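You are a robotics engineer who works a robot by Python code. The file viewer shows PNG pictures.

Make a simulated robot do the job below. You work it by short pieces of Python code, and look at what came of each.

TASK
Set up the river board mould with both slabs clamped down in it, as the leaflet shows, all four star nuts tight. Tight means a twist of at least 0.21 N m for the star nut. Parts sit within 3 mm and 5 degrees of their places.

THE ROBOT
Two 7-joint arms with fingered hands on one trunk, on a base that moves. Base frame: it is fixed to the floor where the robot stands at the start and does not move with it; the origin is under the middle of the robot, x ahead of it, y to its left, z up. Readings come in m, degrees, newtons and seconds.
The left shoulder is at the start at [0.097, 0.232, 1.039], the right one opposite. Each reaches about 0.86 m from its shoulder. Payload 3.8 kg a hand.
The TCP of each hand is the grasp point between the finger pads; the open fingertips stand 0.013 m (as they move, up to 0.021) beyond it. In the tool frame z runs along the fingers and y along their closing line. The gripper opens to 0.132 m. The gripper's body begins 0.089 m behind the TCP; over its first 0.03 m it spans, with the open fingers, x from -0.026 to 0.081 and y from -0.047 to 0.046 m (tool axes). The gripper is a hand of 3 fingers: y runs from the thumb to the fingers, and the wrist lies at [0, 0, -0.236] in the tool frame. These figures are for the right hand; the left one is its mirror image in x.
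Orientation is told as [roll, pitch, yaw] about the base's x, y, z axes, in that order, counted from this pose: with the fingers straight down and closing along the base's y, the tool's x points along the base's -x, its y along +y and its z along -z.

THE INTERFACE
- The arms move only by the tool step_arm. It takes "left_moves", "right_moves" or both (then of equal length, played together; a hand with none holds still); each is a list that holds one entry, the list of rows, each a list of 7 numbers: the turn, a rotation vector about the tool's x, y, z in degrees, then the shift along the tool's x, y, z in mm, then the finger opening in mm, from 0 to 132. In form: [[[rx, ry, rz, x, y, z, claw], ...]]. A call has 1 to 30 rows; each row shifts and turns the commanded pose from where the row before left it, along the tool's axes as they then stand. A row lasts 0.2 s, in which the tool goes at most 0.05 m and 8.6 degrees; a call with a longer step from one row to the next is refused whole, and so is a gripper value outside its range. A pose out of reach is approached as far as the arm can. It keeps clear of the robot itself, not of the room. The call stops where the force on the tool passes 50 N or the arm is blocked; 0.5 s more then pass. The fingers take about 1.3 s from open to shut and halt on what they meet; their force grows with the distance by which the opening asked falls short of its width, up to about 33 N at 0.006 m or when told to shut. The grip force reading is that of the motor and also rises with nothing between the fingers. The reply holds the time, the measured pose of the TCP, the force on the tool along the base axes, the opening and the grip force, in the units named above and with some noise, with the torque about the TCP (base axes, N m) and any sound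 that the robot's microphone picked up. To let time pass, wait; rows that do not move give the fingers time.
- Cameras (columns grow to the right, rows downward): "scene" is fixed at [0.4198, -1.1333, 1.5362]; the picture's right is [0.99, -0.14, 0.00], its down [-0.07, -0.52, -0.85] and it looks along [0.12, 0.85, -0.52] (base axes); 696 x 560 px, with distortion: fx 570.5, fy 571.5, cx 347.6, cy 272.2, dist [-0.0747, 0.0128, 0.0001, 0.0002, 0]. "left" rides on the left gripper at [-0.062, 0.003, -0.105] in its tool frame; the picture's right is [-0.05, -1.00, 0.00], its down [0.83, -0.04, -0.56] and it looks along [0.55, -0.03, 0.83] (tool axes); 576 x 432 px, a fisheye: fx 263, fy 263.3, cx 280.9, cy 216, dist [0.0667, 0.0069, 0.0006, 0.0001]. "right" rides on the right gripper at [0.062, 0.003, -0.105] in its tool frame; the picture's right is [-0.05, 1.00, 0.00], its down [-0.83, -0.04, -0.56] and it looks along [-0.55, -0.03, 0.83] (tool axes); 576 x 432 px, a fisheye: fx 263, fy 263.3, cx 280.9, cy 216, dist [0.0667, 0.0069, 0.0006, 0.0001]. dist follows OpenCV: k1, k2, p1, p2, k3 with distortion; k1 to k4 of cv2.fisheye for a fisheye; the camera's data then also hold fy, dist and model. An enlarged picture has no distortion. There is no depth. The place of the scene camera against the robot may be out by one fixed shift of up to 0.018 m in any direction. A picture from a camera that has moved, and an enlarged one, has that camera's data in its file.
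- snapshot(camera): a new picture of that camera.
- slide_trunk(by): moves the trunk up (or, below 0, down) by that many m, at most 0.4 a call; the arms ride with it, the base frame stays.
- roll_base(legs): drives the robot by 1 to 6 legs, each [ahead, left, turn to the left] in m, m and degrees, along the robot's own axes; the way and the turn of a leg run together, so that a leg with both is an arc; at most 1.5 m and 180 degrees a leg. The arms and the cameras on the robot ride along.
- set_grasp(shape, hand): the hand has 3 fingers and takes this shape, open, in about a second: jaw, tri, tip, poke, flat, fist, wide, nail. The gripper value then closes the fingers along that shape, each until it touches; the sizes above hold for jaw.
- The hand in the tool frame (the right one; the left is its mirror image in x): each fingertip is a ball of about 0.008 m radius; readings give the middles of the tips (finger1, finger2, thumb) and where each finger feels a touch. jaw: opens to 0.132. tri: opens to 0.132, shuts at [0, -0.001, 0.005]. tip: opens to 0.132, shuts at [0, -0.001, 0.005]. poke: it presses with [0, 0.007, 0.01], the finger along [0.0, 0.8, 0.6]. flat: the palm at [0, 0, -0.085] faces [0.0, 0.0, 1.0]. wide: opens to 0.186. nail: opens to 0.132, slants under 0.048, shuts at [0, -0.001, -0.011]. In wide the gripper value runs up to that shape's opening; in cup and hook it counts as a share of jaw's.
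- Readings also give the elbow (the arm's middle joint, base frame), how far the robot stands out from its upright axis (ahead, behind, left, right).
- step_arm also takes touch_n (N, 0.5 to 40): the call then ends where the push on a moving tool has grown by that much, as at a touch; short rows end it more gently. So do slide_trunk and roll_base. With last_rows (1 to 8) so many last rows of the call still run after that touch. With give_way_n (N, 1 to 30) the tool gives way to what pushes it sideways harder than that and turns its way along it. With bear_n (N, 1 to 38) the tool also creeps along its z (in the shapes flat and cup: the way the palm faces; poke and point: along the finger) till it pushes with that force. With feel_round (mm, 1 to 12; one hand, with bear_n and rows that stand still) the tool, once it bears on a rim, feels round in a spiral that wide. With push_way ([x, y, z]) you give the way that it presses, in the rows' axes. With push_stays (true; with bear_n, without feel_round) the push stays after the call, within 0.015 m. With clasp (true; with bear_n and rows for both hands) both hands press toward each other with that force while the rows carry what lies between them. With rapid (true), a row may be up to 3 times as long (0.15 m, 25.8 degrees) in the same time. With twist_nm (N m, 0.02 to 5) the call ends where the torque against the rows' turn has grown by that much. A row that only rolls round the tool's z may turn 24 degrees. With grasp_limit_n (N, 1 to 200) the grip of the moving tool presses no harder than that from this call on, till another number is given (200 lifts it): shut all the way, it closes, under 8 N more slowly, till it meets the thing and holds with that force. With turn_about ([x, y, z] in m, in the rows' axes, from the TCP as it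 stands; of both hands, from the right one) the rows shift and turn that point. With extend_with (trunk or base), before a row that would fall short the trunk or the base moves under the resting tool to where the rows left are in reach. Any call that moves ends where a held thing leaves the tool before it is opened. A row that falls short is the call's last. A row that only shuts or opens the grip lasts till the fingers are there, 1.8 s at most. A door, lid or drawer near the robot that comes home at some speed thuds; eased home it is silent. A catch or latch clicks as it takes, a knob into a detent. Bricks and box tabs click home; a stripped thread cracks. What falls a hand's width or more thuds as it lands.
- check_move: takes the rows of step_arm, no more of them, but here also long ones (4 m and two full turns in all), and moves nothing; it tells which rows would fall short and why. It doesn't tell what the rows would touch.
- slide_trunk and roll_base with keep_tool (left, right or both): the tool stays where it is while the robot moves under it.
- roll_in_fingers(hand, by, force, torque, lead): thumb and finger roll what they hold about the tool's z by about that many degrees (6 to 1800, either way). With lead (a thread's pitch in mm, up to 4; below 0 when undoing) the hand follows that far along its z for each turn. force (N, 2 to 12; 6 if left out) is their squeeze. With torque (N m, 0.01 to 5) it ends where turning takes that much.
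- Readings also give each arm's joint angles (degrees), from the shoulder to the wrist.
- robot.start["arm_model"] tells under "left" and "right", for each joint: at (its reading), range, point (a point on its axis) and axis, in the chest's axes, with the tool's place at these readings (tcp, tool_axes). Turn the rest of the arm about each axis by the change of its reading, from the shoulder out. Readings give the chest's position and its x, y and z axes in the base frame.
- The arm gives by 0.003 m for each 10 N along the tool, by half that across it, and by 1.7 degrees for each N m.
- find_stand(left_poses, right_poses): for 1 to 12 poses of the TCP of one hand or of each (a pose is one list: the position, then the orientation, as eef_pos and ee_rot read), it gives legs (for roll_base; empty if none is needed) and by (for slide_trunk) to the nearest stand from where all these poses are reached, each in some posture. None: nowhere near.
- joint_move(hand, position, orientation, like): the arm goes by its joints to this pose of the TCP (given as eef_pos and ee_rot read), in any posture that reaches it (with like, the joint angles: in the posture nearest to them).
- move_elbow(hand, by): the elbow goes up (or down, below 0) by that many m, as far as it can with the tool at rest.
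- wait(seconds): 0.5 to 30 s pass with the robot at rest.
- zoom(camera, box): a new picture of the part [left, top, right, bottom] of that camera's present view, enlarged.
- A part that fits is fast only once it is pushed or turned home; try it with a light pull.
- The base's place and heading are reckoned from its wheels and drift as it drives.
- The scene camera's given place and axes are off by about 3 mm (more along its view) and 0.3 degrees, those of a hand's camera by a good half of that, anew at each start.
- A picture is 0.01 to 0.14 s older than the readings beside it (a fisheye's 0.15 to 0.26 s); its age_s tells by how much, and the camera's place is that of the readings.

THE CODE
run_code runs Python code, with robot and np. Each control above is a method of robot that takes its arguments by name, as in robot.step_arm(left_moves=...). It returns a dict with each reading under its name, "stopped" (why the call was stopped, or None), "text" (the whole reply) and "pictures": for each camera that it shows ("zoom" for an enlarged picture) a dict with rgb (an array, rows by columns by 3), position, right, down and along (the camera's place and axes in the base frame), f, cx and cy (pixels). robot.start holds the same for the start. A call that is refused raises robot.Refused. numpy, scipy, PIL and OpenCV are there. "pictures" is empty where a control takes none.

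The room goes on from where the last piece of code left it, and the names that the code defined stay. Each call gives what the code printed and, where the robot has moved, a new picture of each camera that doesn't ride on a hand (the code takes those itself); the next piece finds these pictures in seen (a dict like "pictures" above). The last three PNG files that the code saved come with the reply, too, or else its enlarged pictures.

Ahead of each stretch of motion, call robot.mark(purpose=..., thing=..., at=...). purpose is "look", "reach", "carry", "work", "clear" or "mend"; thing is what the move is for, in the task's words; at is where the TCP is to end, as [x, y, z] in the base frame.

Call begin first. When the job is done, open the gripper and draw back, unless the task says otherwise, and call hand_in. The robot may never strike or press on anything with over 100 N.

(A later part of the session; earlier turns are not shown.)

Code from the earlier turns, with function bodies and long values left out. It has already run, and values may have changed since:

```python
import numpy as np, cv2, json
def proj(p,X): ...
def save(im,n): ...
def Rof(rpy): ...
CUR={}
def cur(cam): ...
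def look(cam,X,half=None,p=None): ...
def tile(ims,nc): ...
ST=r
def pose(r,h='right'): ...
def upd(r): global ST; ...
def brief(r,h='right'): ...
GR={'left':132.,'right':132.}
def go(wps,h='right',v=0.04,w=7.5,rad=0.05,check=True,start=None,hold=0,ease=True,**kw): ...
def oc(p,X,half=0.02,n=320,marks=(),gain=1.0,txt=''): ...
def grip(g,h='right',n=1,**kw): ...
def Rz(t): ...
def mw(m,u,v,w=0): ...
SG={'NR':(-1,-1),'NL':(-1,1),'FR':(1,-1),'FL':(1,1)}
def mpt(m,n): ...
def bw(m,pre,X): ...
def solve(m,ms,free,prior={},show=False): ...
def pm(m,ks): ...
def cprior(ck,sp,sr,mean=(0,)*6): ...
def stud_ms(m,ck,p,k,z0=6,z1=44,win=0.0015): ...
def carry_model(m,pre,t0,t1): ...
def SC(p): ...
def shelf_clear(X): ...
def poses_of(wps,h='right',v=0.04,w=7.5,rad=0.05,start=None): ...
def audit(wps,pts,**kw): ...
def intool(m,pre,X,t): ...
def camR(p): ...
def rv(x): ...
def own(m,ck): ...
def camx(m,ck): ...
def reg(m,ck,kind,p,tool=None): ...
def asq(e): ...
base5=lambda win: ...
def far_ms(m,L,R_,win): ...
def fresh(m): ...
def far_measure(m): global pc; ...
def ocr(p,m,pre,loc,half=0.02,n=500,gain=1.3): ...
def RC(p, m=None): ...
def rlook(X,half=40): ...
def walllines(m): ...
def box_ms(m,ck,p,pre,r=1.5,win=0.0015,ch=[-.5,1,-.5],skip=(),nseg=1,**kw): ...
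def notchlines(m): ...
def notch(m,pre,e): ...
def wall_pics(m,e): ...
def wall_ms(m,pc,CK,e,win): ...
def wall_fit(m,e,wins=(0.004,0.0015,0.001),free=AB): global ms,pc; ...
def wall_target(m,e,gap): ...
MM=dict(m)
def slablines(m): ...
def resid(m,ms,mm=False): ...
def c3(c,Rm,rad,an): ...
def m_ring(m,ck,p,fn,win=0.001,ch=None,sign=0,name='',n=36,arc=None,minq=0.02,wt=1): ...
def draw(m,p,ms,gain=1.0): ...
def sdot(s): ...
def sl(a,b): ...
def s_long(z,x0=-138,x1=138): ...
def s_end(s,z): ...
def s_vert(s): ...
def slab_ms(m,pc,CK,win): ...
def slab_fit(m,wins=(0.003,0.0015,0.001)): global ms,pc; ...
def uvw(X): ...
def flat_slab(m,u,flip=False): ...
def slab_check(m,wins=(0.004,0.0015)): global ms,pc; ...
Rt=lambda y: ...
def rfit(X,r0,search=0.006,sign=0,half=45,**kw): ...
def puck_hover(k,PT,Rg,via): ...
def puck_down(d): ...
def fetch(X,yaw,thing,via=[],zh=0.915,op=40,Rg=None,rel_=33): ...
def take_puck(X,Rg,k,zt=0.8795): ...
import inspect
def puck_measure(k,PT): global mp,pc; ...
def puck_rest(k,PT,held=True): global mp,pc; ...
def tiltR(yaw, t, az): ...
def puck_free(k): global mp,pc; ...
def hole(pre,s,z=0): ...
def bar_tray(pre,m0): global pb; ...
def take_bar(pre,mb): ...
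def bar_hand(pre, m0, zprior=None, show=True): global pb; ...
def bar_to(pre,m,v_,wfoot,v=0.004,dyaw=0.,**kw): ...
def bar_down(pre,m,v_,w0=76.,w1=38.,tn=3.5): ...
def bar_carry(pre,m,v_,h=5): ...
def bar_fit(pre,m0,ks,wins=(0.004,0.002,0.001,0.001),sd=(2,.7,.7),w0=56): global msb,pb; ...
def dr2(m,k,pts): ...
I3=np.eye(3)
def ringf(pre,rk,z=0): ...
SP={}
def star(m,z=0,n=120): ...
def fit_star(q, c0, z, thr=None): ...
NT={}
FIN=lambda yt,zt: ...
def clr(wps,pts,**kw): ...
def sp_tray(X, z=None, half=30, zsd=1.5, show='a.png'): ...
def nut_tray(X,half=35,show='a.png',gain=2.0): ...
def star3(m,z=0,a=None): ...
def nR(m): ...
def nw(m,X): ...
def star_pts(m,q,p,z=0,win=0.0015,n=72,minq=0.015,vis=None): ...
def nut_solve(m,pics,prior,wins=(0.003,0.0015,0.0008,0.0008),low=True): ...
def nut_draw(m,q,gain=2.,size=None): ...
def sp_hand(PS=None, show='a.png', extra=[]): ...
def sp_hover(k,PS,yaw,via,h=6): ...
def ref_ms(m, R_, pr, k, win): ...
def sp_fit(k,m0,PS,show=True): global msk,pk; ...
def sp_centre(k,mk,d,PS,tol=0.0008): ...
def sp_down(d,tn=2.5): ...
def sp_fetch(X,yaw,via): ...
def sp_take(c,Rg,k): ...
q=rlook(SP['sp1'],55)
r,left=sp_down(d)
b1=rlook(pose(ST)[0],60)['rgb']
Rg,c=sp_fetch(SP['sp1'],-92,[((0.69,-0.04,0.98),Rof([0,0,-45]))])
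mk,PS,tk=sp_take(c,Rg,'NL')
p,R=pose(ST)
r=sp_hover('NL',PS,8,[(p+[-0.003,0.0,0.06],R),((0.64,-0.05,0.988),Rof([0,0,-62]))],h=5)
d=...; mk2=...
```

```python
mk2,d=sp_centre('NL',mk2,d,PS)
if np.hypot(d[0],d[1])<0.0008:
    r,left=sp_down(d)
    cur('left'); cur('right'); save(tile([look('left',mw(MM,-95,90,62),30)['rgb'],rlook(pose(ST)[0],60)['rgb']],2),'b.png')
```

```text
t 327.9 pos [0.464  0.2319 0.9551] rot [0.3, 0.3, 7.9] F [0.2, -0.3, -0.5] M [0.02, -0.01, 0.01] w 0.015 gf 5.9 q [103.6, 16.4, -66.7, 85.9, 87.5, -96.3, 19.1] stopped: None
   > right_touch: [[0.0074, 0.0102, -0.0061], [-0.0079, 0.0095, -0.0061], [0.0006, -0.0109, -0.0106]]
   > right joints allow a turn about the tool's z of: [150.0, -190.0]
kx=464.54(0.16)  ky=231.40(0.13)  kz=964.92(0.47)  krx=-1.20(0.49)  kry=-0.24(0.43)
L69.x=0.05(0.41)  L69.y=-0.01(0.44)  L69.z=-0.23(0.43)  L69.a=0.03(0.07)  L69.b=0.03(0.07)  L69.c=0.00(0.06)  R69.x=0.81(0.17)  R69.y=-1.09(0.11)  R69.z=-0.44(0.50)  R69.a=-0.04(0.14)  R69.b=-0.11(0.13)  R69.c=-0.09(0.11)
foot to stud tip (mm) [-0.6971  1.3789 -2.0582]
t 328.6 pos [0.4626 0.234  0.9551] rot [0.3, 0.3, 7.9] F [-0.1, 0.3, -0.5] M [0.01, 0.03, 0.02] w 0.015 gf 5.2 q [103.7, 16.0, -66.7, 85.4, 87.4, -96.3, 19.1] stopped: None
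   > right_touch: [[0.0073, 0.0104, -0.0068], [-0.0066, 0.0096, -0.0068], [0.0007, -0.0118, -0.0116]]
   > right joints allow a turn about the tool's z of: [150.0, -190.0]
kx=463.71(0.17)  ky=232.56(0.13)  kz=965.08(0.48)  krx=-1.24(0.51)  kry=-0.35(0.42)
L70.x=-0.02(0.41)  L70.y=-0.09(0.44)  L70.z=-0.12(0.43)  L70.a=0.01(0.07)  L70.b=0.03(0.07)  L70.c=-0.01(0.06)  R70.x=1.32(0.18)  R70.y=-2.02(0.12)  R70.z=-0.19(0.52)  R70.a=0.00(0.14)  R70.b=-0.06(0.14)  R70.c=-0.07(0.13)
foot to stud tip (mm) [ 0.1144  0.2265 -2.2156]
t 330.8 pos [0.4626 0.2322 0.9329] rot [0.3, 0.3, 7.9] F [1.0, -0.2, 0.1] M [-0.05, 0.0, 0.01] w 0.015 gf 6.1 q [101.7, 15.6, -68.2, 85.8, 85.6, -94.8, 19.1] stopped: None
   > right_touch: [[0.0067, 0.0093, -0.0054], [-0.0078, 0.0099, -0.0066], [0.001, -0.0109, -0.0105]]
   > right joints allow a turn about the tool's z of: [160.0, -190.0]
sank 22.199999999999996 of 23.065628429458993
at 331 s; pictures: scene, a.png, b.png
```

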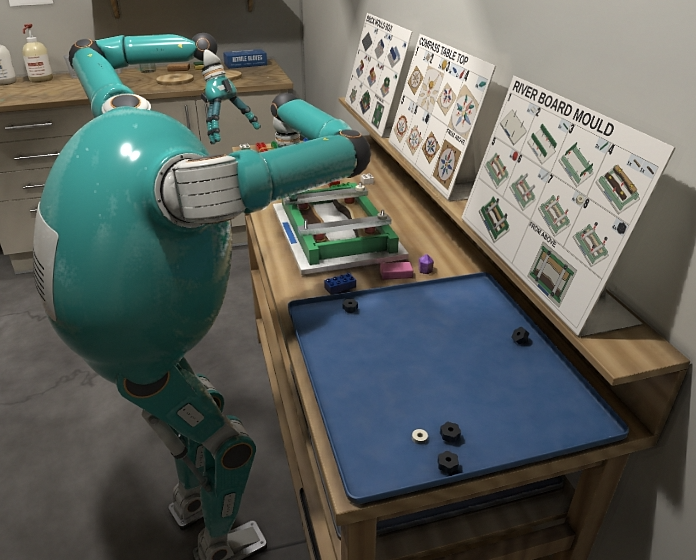

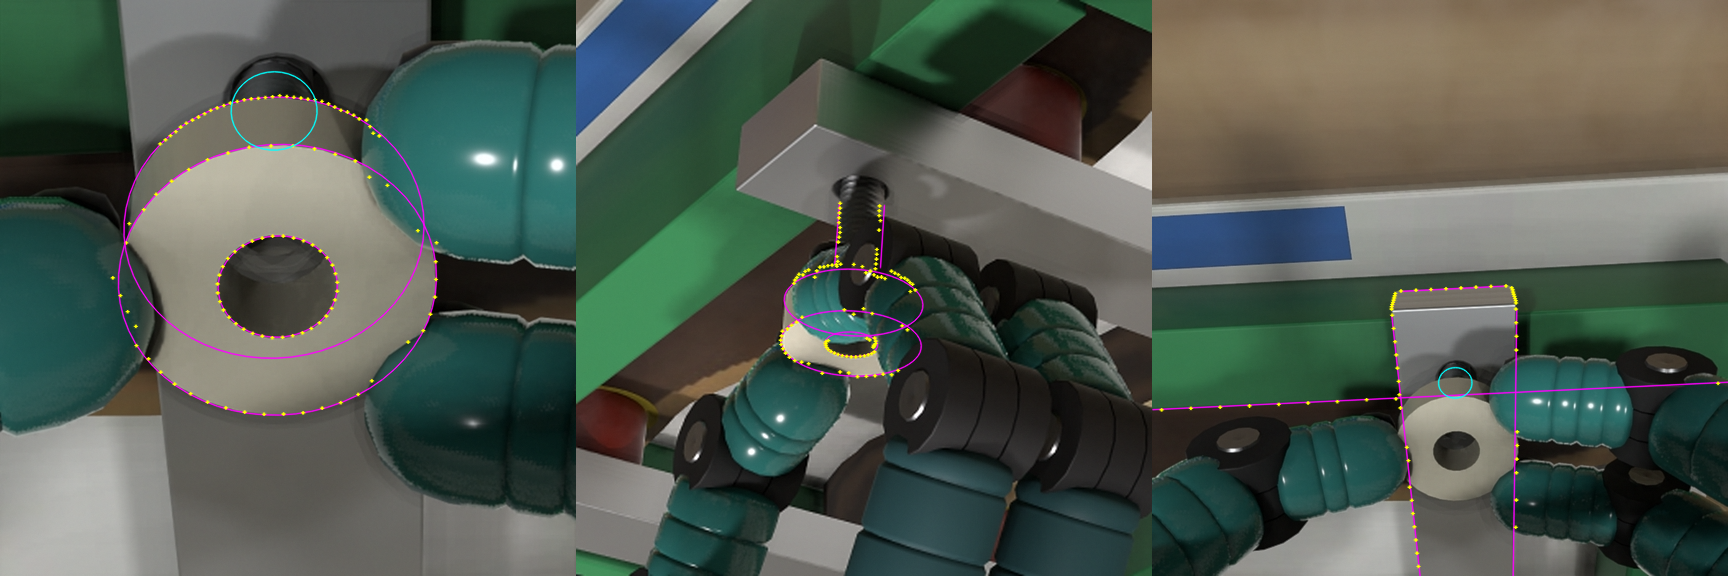

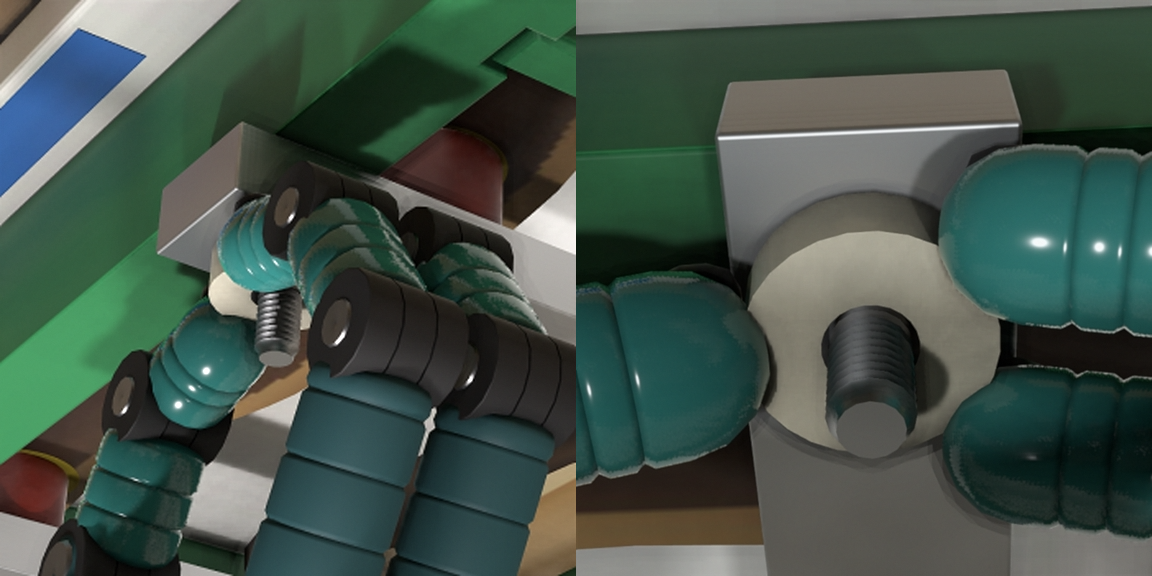

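```python
Rg,c=sp_fetch(SP['sp3']+[-0.002,-0.001,0],-20,[((0.66,-0.22,0.985),Rof([0,0,-8]))])
cur('left'); save(look('left',mw(MM,-95,90,62),30)['rgb'],'b.png')
```

```text
t 332.0 pos [0.4626 0.2322 0.9331] rot [0.3, 0.3, 7.9] F [0.1, 0.2, 0.8] M [-0.02, -0.01, -0.01] w 0.0293 gf 0.2 q [101.7, 15.6, -68.2, 85.9, 85.5, -94.8, 19.1] stopped: None
   > right joints allow a turn about the tool's z of: [160.0, -190.0]
   tips [[0.012, 0.0241, -0.0111], [-0.0116, 0.0232, -0.0094], [-0.0001, -0.0252, -0.011]]
t 336.9 pos [ 0.6134 -0.5486  0.8923] rot [-0.3, -0.1, -19.6] F [-0.4, 0.3, -0.2] M [-0.01, 0.0, -0.02] w 0.0294 gf 0.1 q [61.2, 132.5, -95.3, 104.0, 121.6, -48.5, -71.1] stopped: None
   > right joints allow a turn about the tool's z of: [270.0, -100.0]
kx=608.84(0.18)  ky=-549.55(0.09)  kz=870.04(0.42)
at 337 s; pictures: scene, a.png, b.png
```

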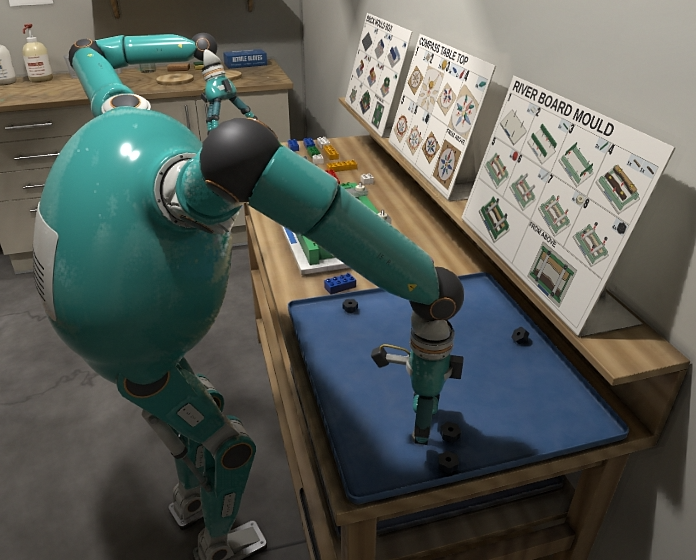

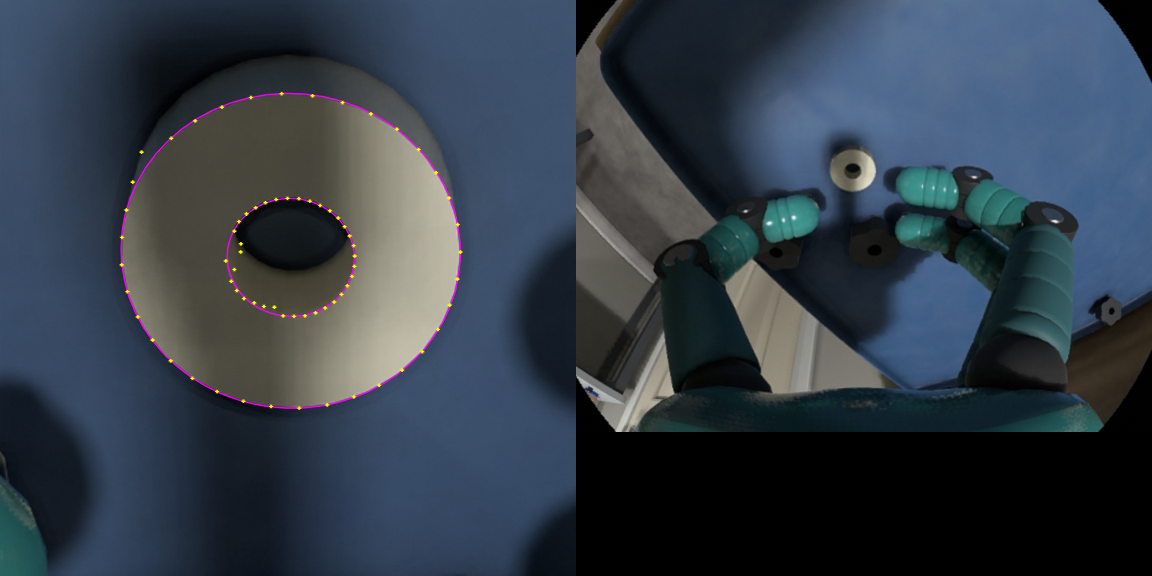

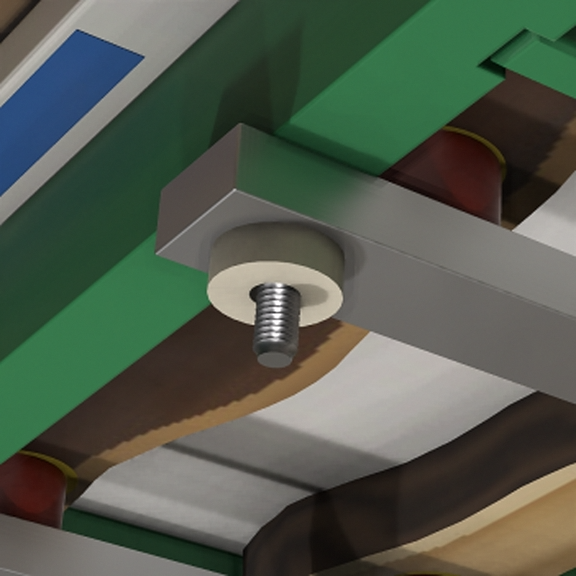

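```python
mk,PS,tk=sp_take(c,Rg,'NR')
p,R=pose(ST)
r=sp_hover('NR',PS,8,[(p+[0.0,0.003,0.055],R),((0.635,-0.2,0.985),Rof([0,0,-5]))],h=5)
if r: mk2,d=sp_fit('NR',carry_model(mk,'k',tk,pose(ST)),PS)
```

```text
t 339.2 pos [ 0.609  -0.5495  0.8616] rot [-0.2, -0.2, -20.2] F [1.2, -0.4, 0.4] M [0.04, 0.01, -0.03] w 0.0298 gf 0.1 q [60.2, 129.3, -99.1, 103.8, 121.3, -42.9, -70.7] stopped: stopped in row 8 (right hand): the force on the tool changed by as much as was asked; the commanded pose now lies on the row's line, as far along as the tool got
   > right_touch: [-, [-0.0101, 0.0193, -0.0026], -]
   > right joints allow a turn about the tool's z of: [270.0, -100.0]
   > stopped in row 8 (right hand): the force on the tool changed by as much as was asked; the commanded pose now lies on the row's line, as far along as the tool got
t 340.9 pos [ 0.6097 -0.5486  0.8615] rot [-0.2, -0.2, -20.2] F [0.3, 0.3, 2.2] M [0.03, -0.01, 0.01] w 0.016 gf 5.8 q [60.2, 129.2, -99.2, 103.7, 121.4, -42.8, -70.7] stopped: None
   > right_touch: [[0.0083, 0.0113, -0.0066], [-0.0082, 0.0112, -0.0064], [-0.0012, -0.0107, -0.0121]]
   > right joints allow a turn about the tool's z of: [270.0, -100.0]
   tips [[0.0119, 0.0151, -0.0111], [-0.0118, 0.015, -0.0103], [-0.0003, -0.0176, -0.012]]
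kx=610.60(0.17)  ky=-547.89(0.08)  kz=872.74(0.32)  krx=-2.05(0.84)  kry=1.61(0.59)
in tool [ -0.6399   0.9361 -11.2376] axis [-0.0175  0.0398 -0.9991]
t 345.4 pos [0.4888 0.0524 0.9567] rot [0.1, 0.0, 7.8] F [0.0, -0.3, -1.0] M [-0.04, 0.02, 0.0] w 0.0152 gf 5.9 q [94.5, 45.4, -63.2, 124.5, 92.4, -96.5, 27.8] stopped: None
   > right_touch: [[0.0063, 0.0088, -0.007], [-0.0075, 0.0096, -0.0074], [-0.0009, -0.0116, -0.0107]]
   > right joints allow a turn about the tool's z of: [140.0, -200.0]
kx=490.15(0.17)  ky=53.17(0.14)  kz=965.45(0.49)  krx=-2.47(0.52)  kry=1.17(0.45)
L73.x=-0.03(0.43)  L73.y=-0.15(0.48)  L73.z=0.17(0.44)  L73.a=-0.03(0.06)  L73.b=-0.01(0.07)  L73.c=-0.02(0.05)  R73.x=0.23(0.18)  R73.y=0.06(0.12)  R73.z=-1.21(0.53)  R73.a=-0.01(0.14)  R73.b=-0.03(0.14)  R73.c=0.09(0.12)
foot to stud tip (mm) [-1.1914  1.5195 -2.592 ]
at 345 s; pictures: scene, a.png
```

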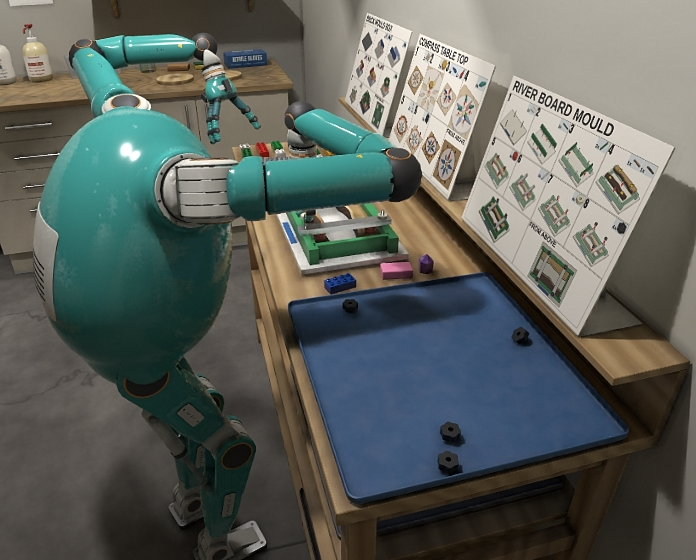

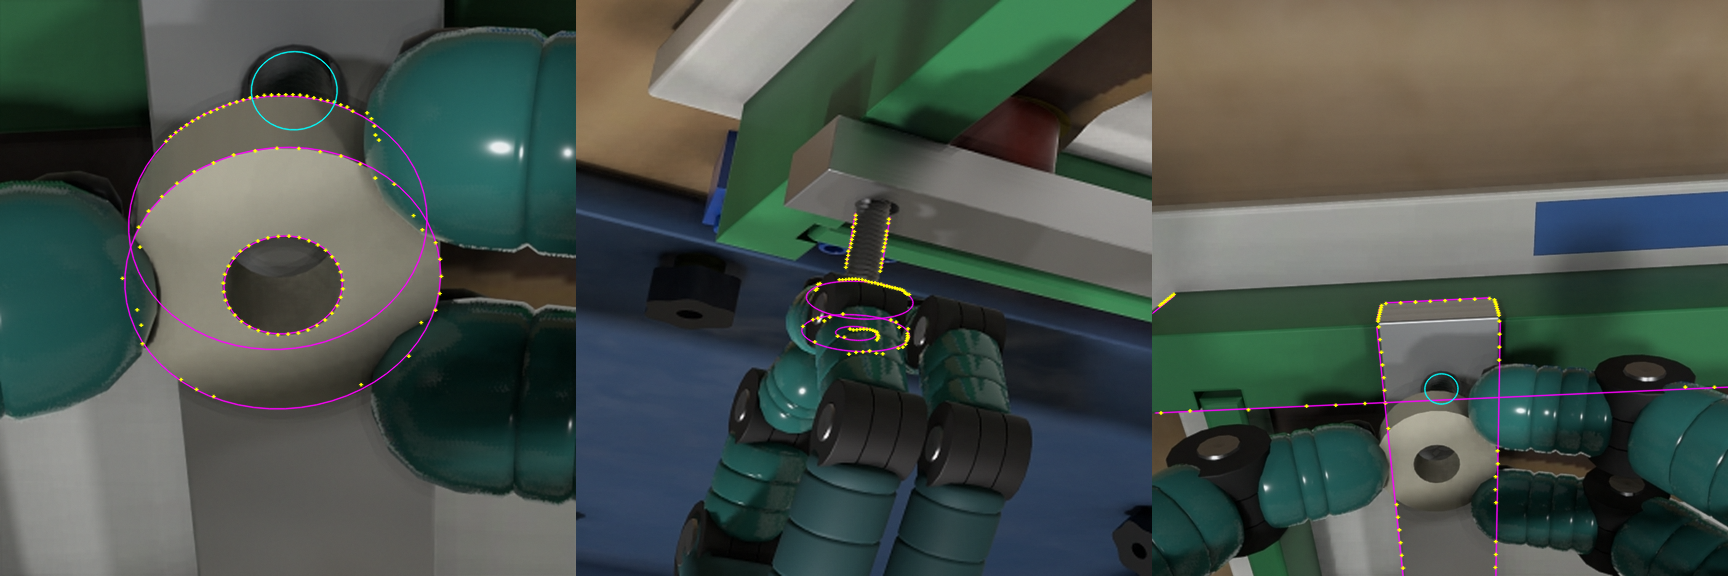

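```python
src=inspect.getsource(sp_fit).replace("        if it>0:\n            wb=","        if it>0 and USEL:\n            wb="); exec(src); USEL=False
mk2,d=sp_fit('NR',mk2,PS)
mk2,d=sp_centre('NR',mk2,d,PS)
if np.hypot(d[0],d[1])<0.0008:
    r,left=sp_down(d)
    cur('left'); cur('right'); save(tile([look('left',mw(MM,-95,-90,62),30)['rgb'],rlook(pose(ST)[0],60)['rgb']],2),'b.png')
```

```text
kx=489.55(0.31)  ky=52.99(0.15)  kz=966.74(0.74)  krx=-1.28(0.81)  kry=1.85(0.57)
L74.x=0.00(0.50)  L74.y=0.00(0.50)  L74.z=0.00(0.50)  L74.a=0.00(0.08)  L74.b=0.00(0.08)  L74.c=0.00(0.08)  R74.x=-0.18(0.25)  R74.y=-0.07(0.13)  R74.z=-0.25(0.68)  R74.a=0.05(0.14)  R74.b=-0.06(0.15)  R74.c=0.11(0.12)
foot to stud tip (mm) [-0.4974  1.526  -3.8861]
t 346.1 pos [0.4878 0.0527 0.9568] rot [0.1, 0.0, 7.8] F [-0.3, 0.0, -0.5] M [0.03, 0.0, 0.01] w 0.0152 gf 6.0 q [94.3, 45.3, -63.4, 124.4, 92.1, -96.5, 27.7] stopped: None
   > right_touch: [[0.0062, 0.0085, -0.008], [-0.0071, 0.0098, -0.0069], [-0.0011, -0.0113, -0.0109]]
   > right joints allow a turn about the tool's z of: [140.0, -200.0]
kx=489.99(0.32)  ky=53.86(0.15)  kz=965.71(0.75)  krx=-0.87(0.81)  kry=1.83(0.56)
L75.x=0.00(0.50)  L75.y=0.00(0.50)  L75.z=0.00(0.50)  L75.a=0.00(0.08)  L75.b=0.00(0.08)  L75.c=0.00(0.08)  R75.x=1.30(0.26)  R75.y=0.50(0.12)  R75.z=-1.49(0.69)  R75.a=0.06(0.14)  R75.b=-0.06(0.15)  R75.c=0.04(0.12)
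foot to stud tip (mm) [-0.9408  0.6027 -2.8463]
t 346.8 pos [0.4863 0.0543 0.9543] rot [0.1, 0.0, 7.8] F [-0.4, -0.2, 0.5] M [0.01, 0.05, -0.01] w 0.0152 gf 6.1 q [94.3, 45.2, -63.5, 124.5, 92.0, -96.4, 27.9] stopped: None
   > right_touch: [[0.0074, 0.0089, -0.008], [-0.0068, 0.0101, -0.0066], [-0.0003, -0.0112, -0.0111]]
   > right joints allow a turn about the tool's z of: [140.0, -200.0]
kx=489.03(0.31)  ky=53.61(0.14)  kz=964.41(0.72)  krx=-0.87(0.80)  kry=1.88(0.56)
L76.x=0.00(0.50)  L76.y=0.00(0.50)  L76.z=0.00(0.50)  L76.a=0.00(0.08)  L76.b=0.00(0.08)  L76.c=0.00(0.08)  R76.x=1.84(0.25)  R76.y=-1.35(0.12)  R76.z=-0.27(0.66)  R76.a=0.05(0.14)  R76.b=-0.06(0.15)  R76.c=0.09(0.11)
foot to stud tip (mm) [ 0.0267  0.8563 -1.5518]
at 347 s; pictures: scene, a.png
```

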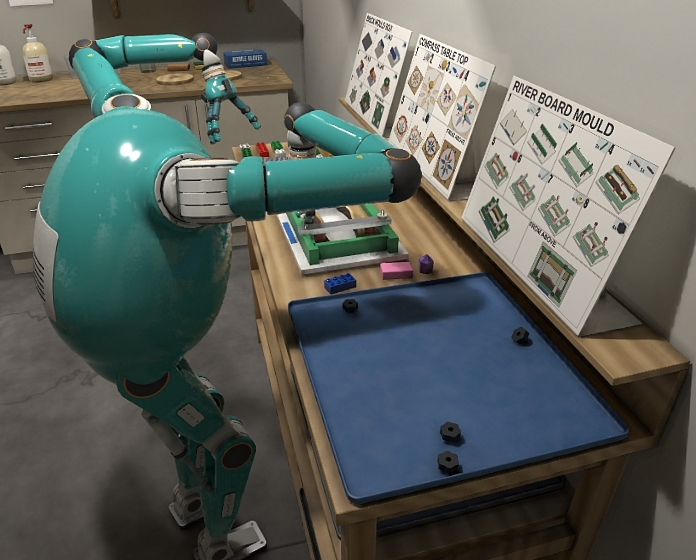

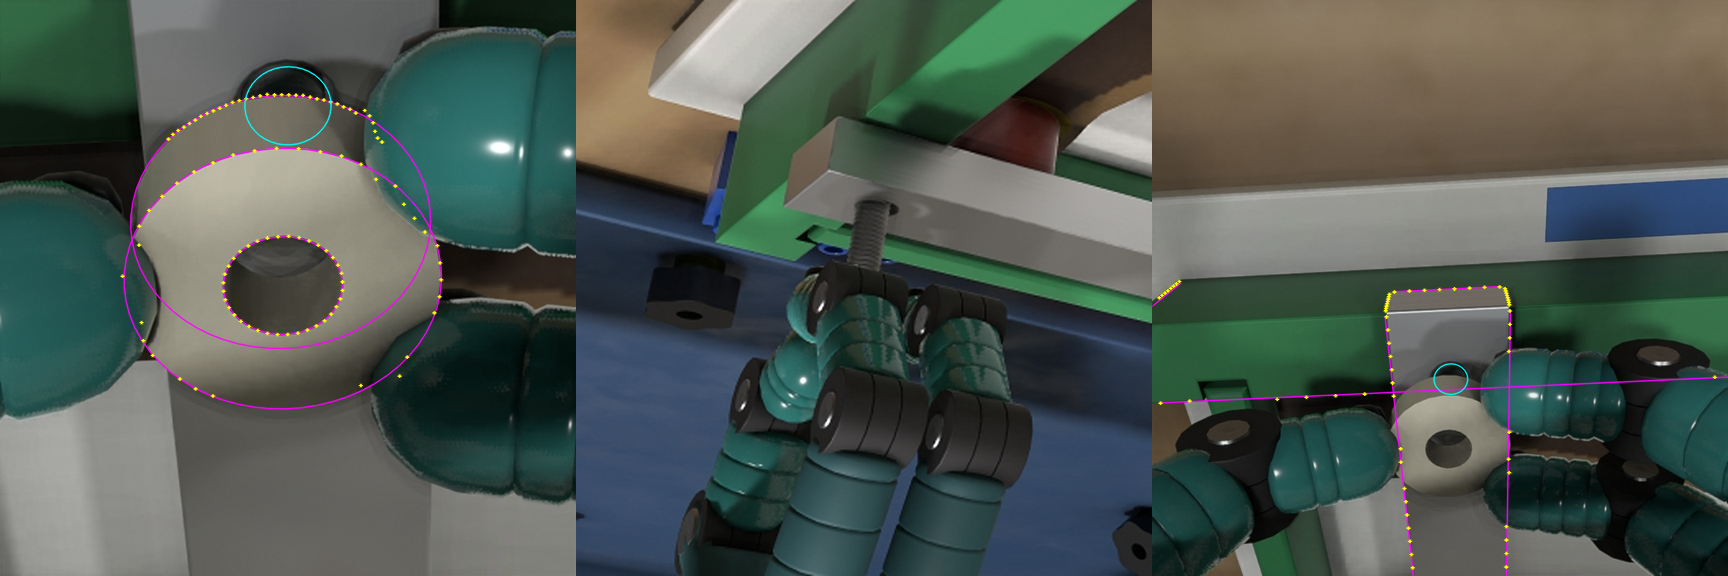

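```python
d[1]=0.0003
r,left=sp_down(d)
cur('left'); cur('right'); save(tile([look('left',mw(MM,-95,-90,62),30)['rgb'],rlook(pose(ST)[0],60)['rgb']],2),'b.png')
```

```text
t 349.2 pos [0.4863 0.0554 0.9334] rot [0.1, 0.0, 7.8] F [0.0, 0.0, -0.5] M [0.02, 0.0, 0.01] w 0.0152 gf 6.4 q [92.1, 44.6, -65.4, 124.7, 88.7, -95.1, 27.8] stopped: None
   > right_touch: [[0.0074, 0.0094, -0.0071], [-0.007, 0.0108, -0.0068], [-0.0015, -0.0112, -0.011]]
   > right joints allow a turn about the tool's z of: [140.0, -200.0]
sank 20.90000000000003 of 22.40180450003867
at 349 s; pictures: scene, b.png
```

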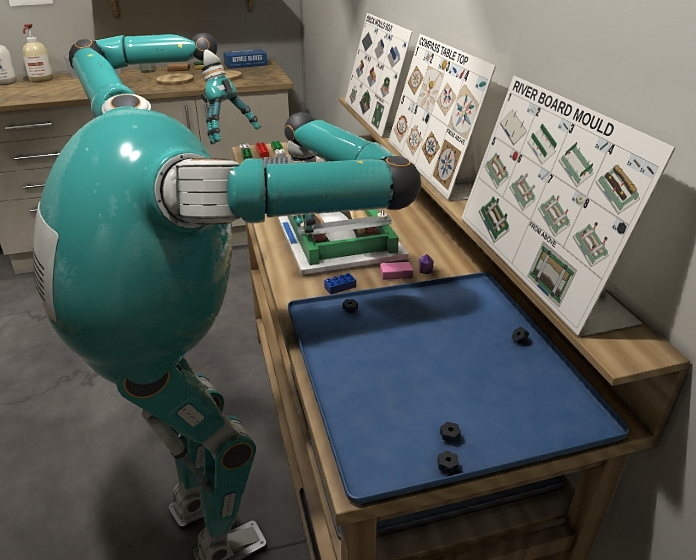

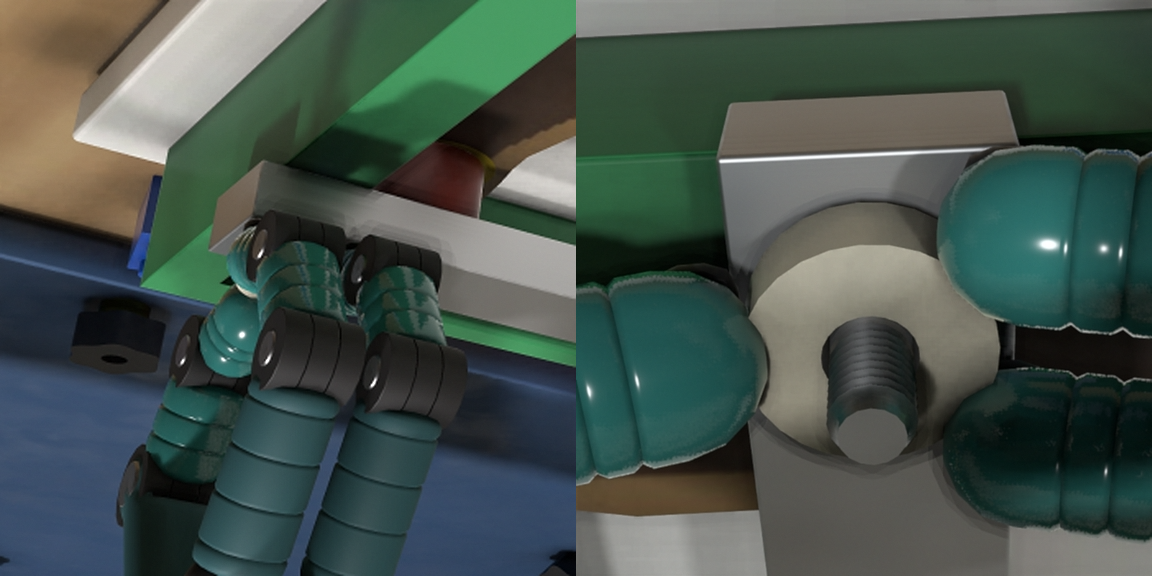

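```python
p,R=pose(ST); robot.mark(purpose='clear',thing='white spacer',at=[float(p[0])+0.01,float(p[1]),0.99]); grip(32); p,R=pose(ST)
r=go([((p[0],p[1],0.975),R,34),((p[0]+0.012,p[1]-0.012,0.995),R,70)],v=0.03,rad=0.015)
r=upd(robot.set_grasp(shape='tip',hand='right')); GR['right']=132; brief(r,'right')
m=dict(MM); L,R_,prr=fresh(m); prr.update(cprior(R_,1.8,.15)); rc_=RC(CUR['right'])
pz={}
for k in SG:
    u=proj(rc_,mpt(m,'s'+k)); print(k,u)
    if 15<u[0]<561 and 15<u[1]<400: pz[k]=look('right',mw(m,SG[k][0]*95,SG[k][1]*90,62),45 if k=='NR' else 28,rc_)
pz['mid']=look('right',mw(m,0,-90,54),60,rc_)
pl={k:look('left',mw(m,SG[k][0]*95,SG[k][1]*90,60),30 if k=='NL' else 20) for k in SG}
tipf=lambda k:(lambda m:(mpt(m,'s'+k),I3,0.0029))
for it,win in enumerate((0.004,0.002,0.001,0.0007)):
    ms=[]
    for k,p_ in pz.items():
        for b in 'EF': ms+=[dict(e,wt=0.7) for e in box_ms(m,R_,p_,b,0.3,win,None)]
        for b in 'AB': ms+=[dict(e,wt=0.4) for e in box_ms(m,R_,p_,b,1.5,win,skip=('x--','x+-','y--','y+-'))]
        if k in SG and it>0: ms+=m_ring(m,R_,p_,tipf(k),min(win,0.001),None,0,'tip')+stud_ms(m,R_,p_,k,64,72,min(win,0.001))
    for k,p_ in pl.items():
        ms+=stud_ms(m,L,p_,k,64,72,0.0008)
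        for b in 'EF': ms+=box_ms(m,L,p_,b,0.3,0.001,None)
    m=solve(m,ms,[],{**prr,**{b+k:(MM[b+k],0.6 if k!='yaw' else 0.25) for b in 'EF' for k in('x','y','yaw')},'Ez':(934,.4),'Fz':(934,.4)})
pm(m,[b+k for b in 'EF' for k in('x','y','z','yaw')]); pm(m,prr)
for b in 'EF': print(b,uvw(bw(m,b,[-95,0,0])),uvw(bw(m,b,[95,0,0])),'was',uvw(bw(MM,b,[-95,0,0])),uvw(bw(MM,b,[95,0,0])))
save(tile([draw(m,p_,ms,1.0) for p_ in pz.values()][:6],3),'a.png'); save(tile([cv2.resize(draw(m,p_,ms,1.0),(480,480)) for p_ in pl.values()],4),'b.png'); mcal=m
```

```text
t 350.6 pos [0.4863 0.0553 0.9335] rot [0.1, 0.0, 7.8] F [-0.4, -0.3, 0.3] M [-0.01, -0.02, -0.02] w 0.0311 gf 0.1 q [92.1, 44.6, -65.4, 124.7, 88.7, -95.1, 27.8] stopped: None
   > right joints allow a turn about the tool's z of: [140.0, -200.0]
   tips [[0.0121, 0.0233, -0.0107], [-0.0114, 0.0242, -0.0111], [-0.0001, -0.0249, -0.0117]]
t 351.9 pos [0.4971 0.0417 0.9923] rot [0.1, 0.0, 7.8] F [-0.6, 0.0, -0.4] M [0.0, -0.01, 0.01] w 0.0618 gf 0.1 q [97.2, 49.2, -60.2, 124.4, 97.9, -98.1, 25.6] stopped: None
   > right joints allow a turn about the tool's z of: [150.0, -190.0]
t 352.8 pos [0.4971 0.0416 0.9921] rot [0.1, 0.0, 7.8] F [0.4, -0.5, 0.0] M [0.02, 0.01, -0.02] w 0.1304 gf 0.1 q [97.2, 49.2, -60.3, 124.4, 97.9, -98.1, 25.7] stopped: None
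NR [304.9281 155.6104]
NL [540.1694 159.0146]
FR [304.153 337.259]
FL [461.0951 318.4353]
Ex=583.71(0.09)  Ey=67.80(0.06)  Ez=933.81(0.17)  Eyaw=7.78(0.04)  Fx=557.23(0.11)  Fy=246.04(0.13)  Fz=934.33(0.13)  Fyaw=7.77(0.07)
L77.x=-0.42(0.19)  L77.y=-0.05(0.27)  L77.z=-0.60(0.36)  L77.a=0.03(0.05)  L77.b=-0.03(0.03)  L77.c=0.02(0.02)  R77.x=2.22(0.07)  R77.y=-0.60(0.06)  R77.z=-0.27(0.14)  R77.a=0.16(0.04)  R77.b=-0.29(0.03)  R77.c=0.04(0.02)
E [-94.1407 -89.5244  53.7944] [ 95.8584 -90.11    53.7944] was [-94.305  -90.0525  53.9874] [ 95.6944 -90.4965  53.9874]
F [-95.685   90.695   54.3141] [94.3139 90.0546 54.3141] was [-95.4994  90.5332  53.9874] [94.4996 89.8982 53.9874]
at 353 s; pictures: scene, a.png, b.png
```

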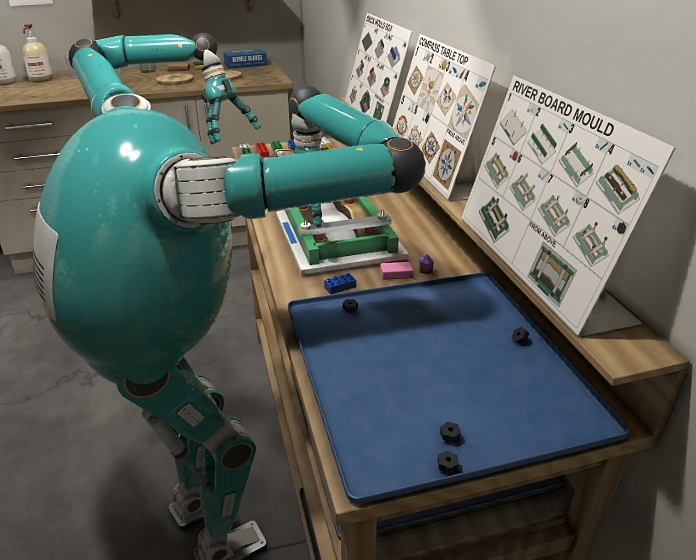

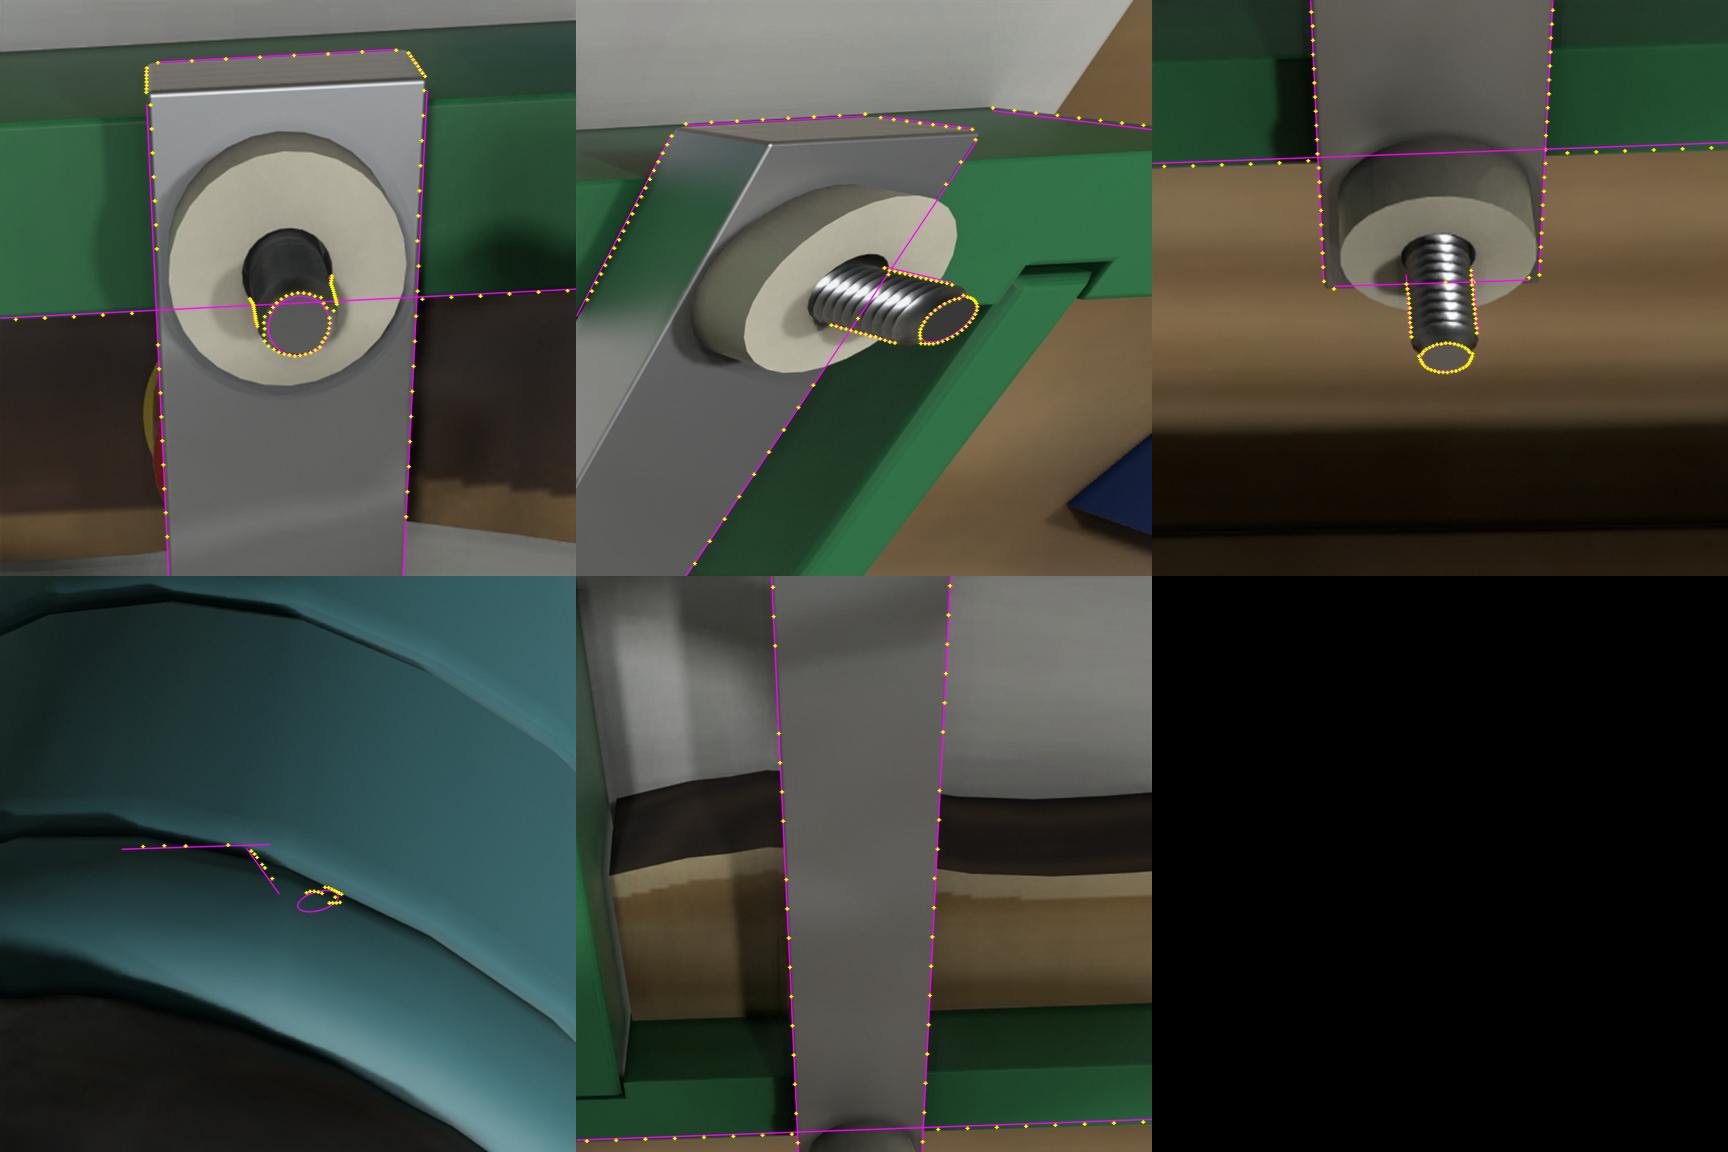

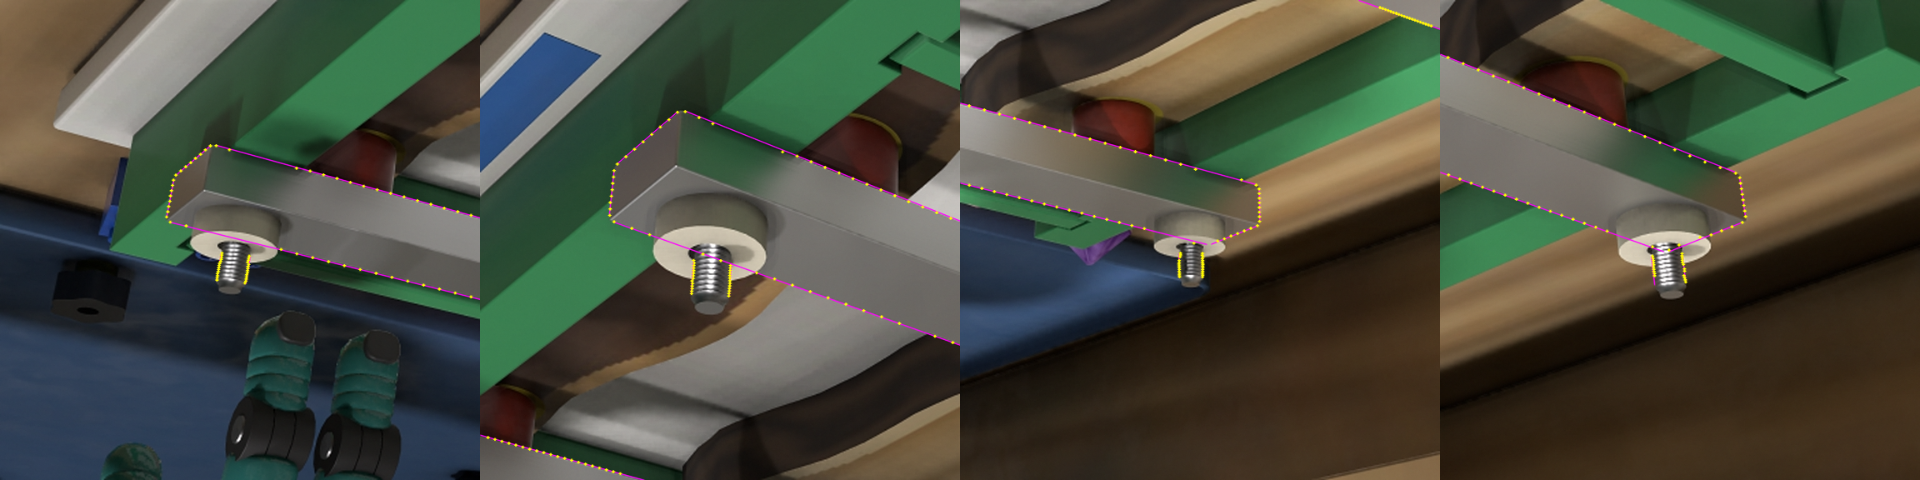

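```python
MM.update({b+k:mcal[b+k] for b in 'EF' for k in('x','y','yaw')}); MM['Ez']=MM['Fz']=934.1
X=NT['n1'][0]+[-0.002,0,0]; Rg=Rof([0,0,83.6]); Rh=tiltR(83.6,3,10)
robot.mark(purpose='reach',thing='star nut',at=[float(X[0]),float(X[1]),0.881])
r=go([((0.56,-0.10,0.985),tiltR(55,5,10),70),((X[0]+0.006,X[1],0.95),tiltR(83.6,4,10),50),((X[0]+0.002,X[1],0.912),Rh,46)],v=0.04,rad=[0.06,0.025],hold=2)
def nut_find(X,ph,tilt=(0,0),half=42,zsd=1.5):
    cur('right'); q=rlook(X,half); m=dict(nx=X[0]*1000,ny=X[1]*1000,nz=X[2]*1000,nrx=tilt[0],nry=tilt[1],nph=ph)
    mh=dict(m); mh['S.x']=0
    m=nut_solve(m,[q],dict(nx=(m['nx'],5),ny=(m['ny'],5),nz=(m['nz'],zsd),nrx=(tilt[0],0.3),nry=(tilt[1],0.3),nph=(ph,10)),wins=(0.005,0.003,0.0015,0.0008,0.0008),low=False)
    save(tile([nut_draw(m,q,2.0),CUR['right']['rgb']],2),'a.png'); return m
if r: mn=nut_find(X,NT['n1'][1])
```

```text
t 356.1 pos [ 0.5594 -0.1932  0.915 ] rot [3.1, 0.5, 84.0] F [-0.3, 0.1, 0.5] M [0.01, -0.02, 0.0] w 0.046 gf 0.1 q [57.7, 98.4, -46.3, 140.1, 95.1, -79.1, -87.8] stopped: None
   > right joints allow a turn about the tool's z of: [260.0, -80.0]
nx=554.27(0.04)  ny=-193.92(0.14)  nz=882.90(0.33)  nrx=0.04(0.28)  nry=0.01(0.28)  nph=-6.41(0.39)
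at 356 s; pictures: scene, a.png
```

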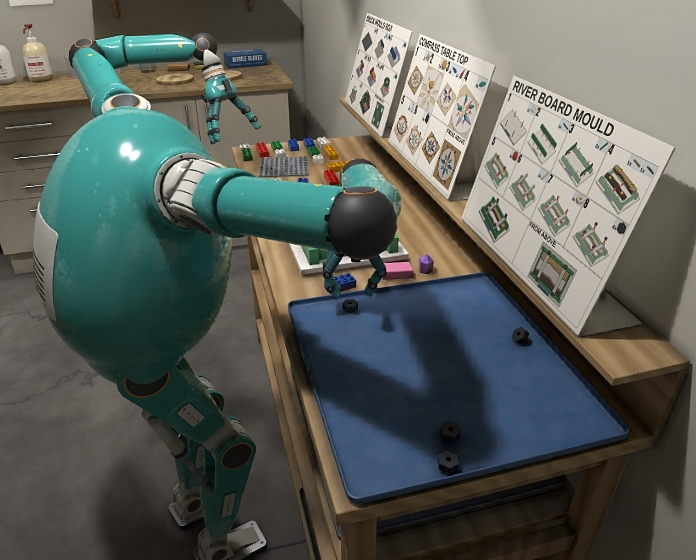

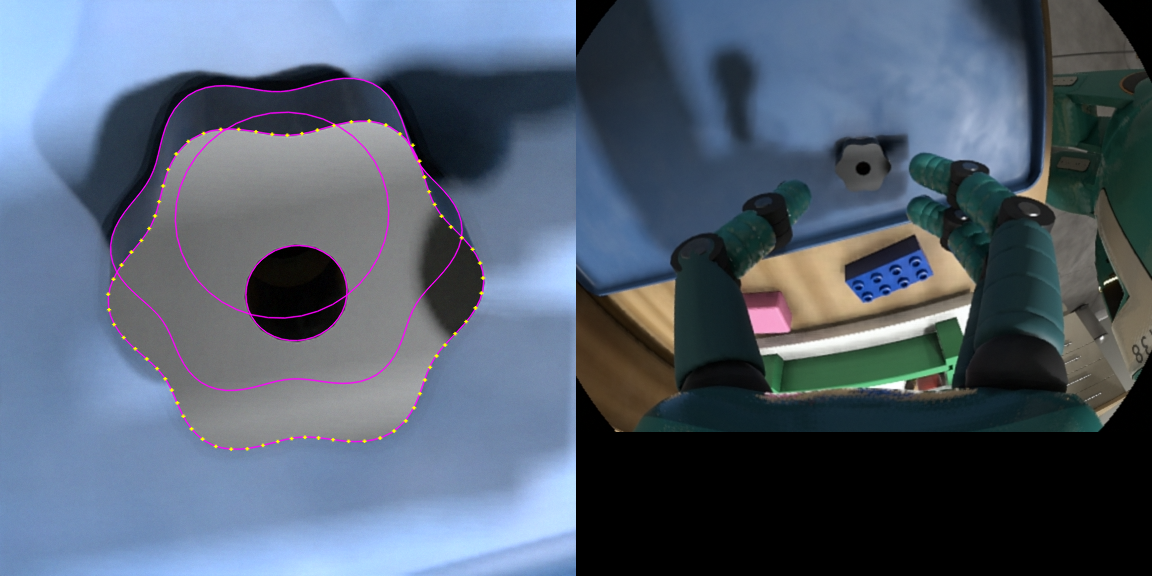

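```python
def nut_take(mn,Rg,k,cy=0.002):
    g=nw(mn,[0,0,0])-Rg@[0,cy,-0.0006]
    r=go([(g-Rg[:,2]*0.016,Rg,44),(g,Rg,42)],v=0.007,rad=0.004,touch_n=3,hold=1)
    assert r and (pose(ST)[0]-g)@-Rg[:,2]<0.0025,'stopped high'
    r=grip(0,n=2,grasp_limit_n=20)
    robot.mark(purpose='carry',thing='star nut',at=[float(x) for x in mw(MM,SG[k][0]*95,SG[k][1]*90,91)])
def nut_hand(m0,show='a.png'):
    t=pose(ST); cur('right'); X=nw(m0,[0,0,0]); q=rlook(X,58); m=dict(m0)
    m=nut_solve(m,[q],dict(nx=(m['nx'],3),ny=(m['ny'],3),nz=(m['nz'],2),nrx=(m['nrx'],3),nry=(m['nry'],3),nph=(m['nph'],6)),wins=(0.003,0.002,0.001,0.0006,0.0006))
    PN=t[1].T@(nw(m,[0,0,0])-t[0]); Rn=t[1].T@nR(m)@Rz(m['nph']); print('in tool',PN*1000,'axis',Rn[:,2],'lobe az',np.degrees(np.arctan2(Rn[1,0],Rn[0,0]))%60)
    if show: save(tile([nut_draw(m,q,2.5),CUR['right']['rgb']],2),show)
    return m,PN,Rn
def nut_from(PN,Rn,t=None):
    t=t or pose(ST); X=(t[0]+t[1]@PN)*1000; Rw=t[1]@Rn; z=Rw[:,2]; ax=np.cross([0,0,1],z); rv_=ax/max(np.linalg.norm(ax),1e-9)*np.degrees(np.arccos(np.clip(z[2],-1,1)))
    m=dict(nx=X[0],ny=X[1],nz=X[2],nrx=rv_[0],nry=rv_[1]); l=nR(m).T@Rw[:,0]; m['nph']=np.degrees(np.arctan2(l[1],l[0])); return m
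Rg=Rof([0,0,mn['nph']+90])
nut_take(mn,Rg,'NR')
mh,PN,Rn=nut_hand(mn)
```

```text
t 358.7 pos [ 0.557  -0.1931  0.8783] rot [-0.2, 0.1, 83.5] F [-0.3, -0.2, 1.1] M [0.02, 0.04, 0.0] w 0.0409 gf 0.1 q [56.6, 97.0, -51.6, 143.3, 84.7, -75.6, -82.3] stopped: stopped in row 8 (right hand): the force on the tool changed by as much as was asked; the commanded pose now lies on the row's line, as far along as the tool got
   > right_touch: [[0.0089, 0.0294, 0.0147], [-0.0127, 0.0287, 0.0149], -]
   > right joints allow a turn about the tool's z of: [250.0, -90.0]
   > stopped in row 8 (right hand): the force on the tool changed by as much as was asked; the commanded pose now lies on the row's line, as far along as the tool got
t 360.2 pos [ 0.5572 -0.1931  0.8782] rot [-0.4, 0.2, 83.3] F [-0.1, -1.0, 0.3] M [0.01, 0.03, 0.01] w 0.0224 gf 16.9 q [56.6, 97.0, -51.6, 143.3, 84.6, -75.6, -82.3] stopped: None
   > right_touch: [[0.0098, 0.0158, 0.0052], [-0.0077, 0.014, 0.0047], [0.0018, -0.0133, 0.0041]]
   > right joints allow a turn about the tool's z of: [250.0, -90.0]
   tips [[0.0122, 0.0202, 0.0051], [-0.0117, 0.0177, 0.0052], [-0.0001, -0.0177, 0.0035]]
nx=554.13(0.05)  ny=-194.93(0.11)  nz=882.18(0.22)  nrx=0.12(0.37)  nry=-1.02(0.47)  nph=-6.67(0.41)
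in tool [ 2.1924  2.8111 -3.9897] axis [ 0.0076  0.0104 -0.9999] lobe az 29.97228178312031
at 360 s; pictures: scene, a.png
```

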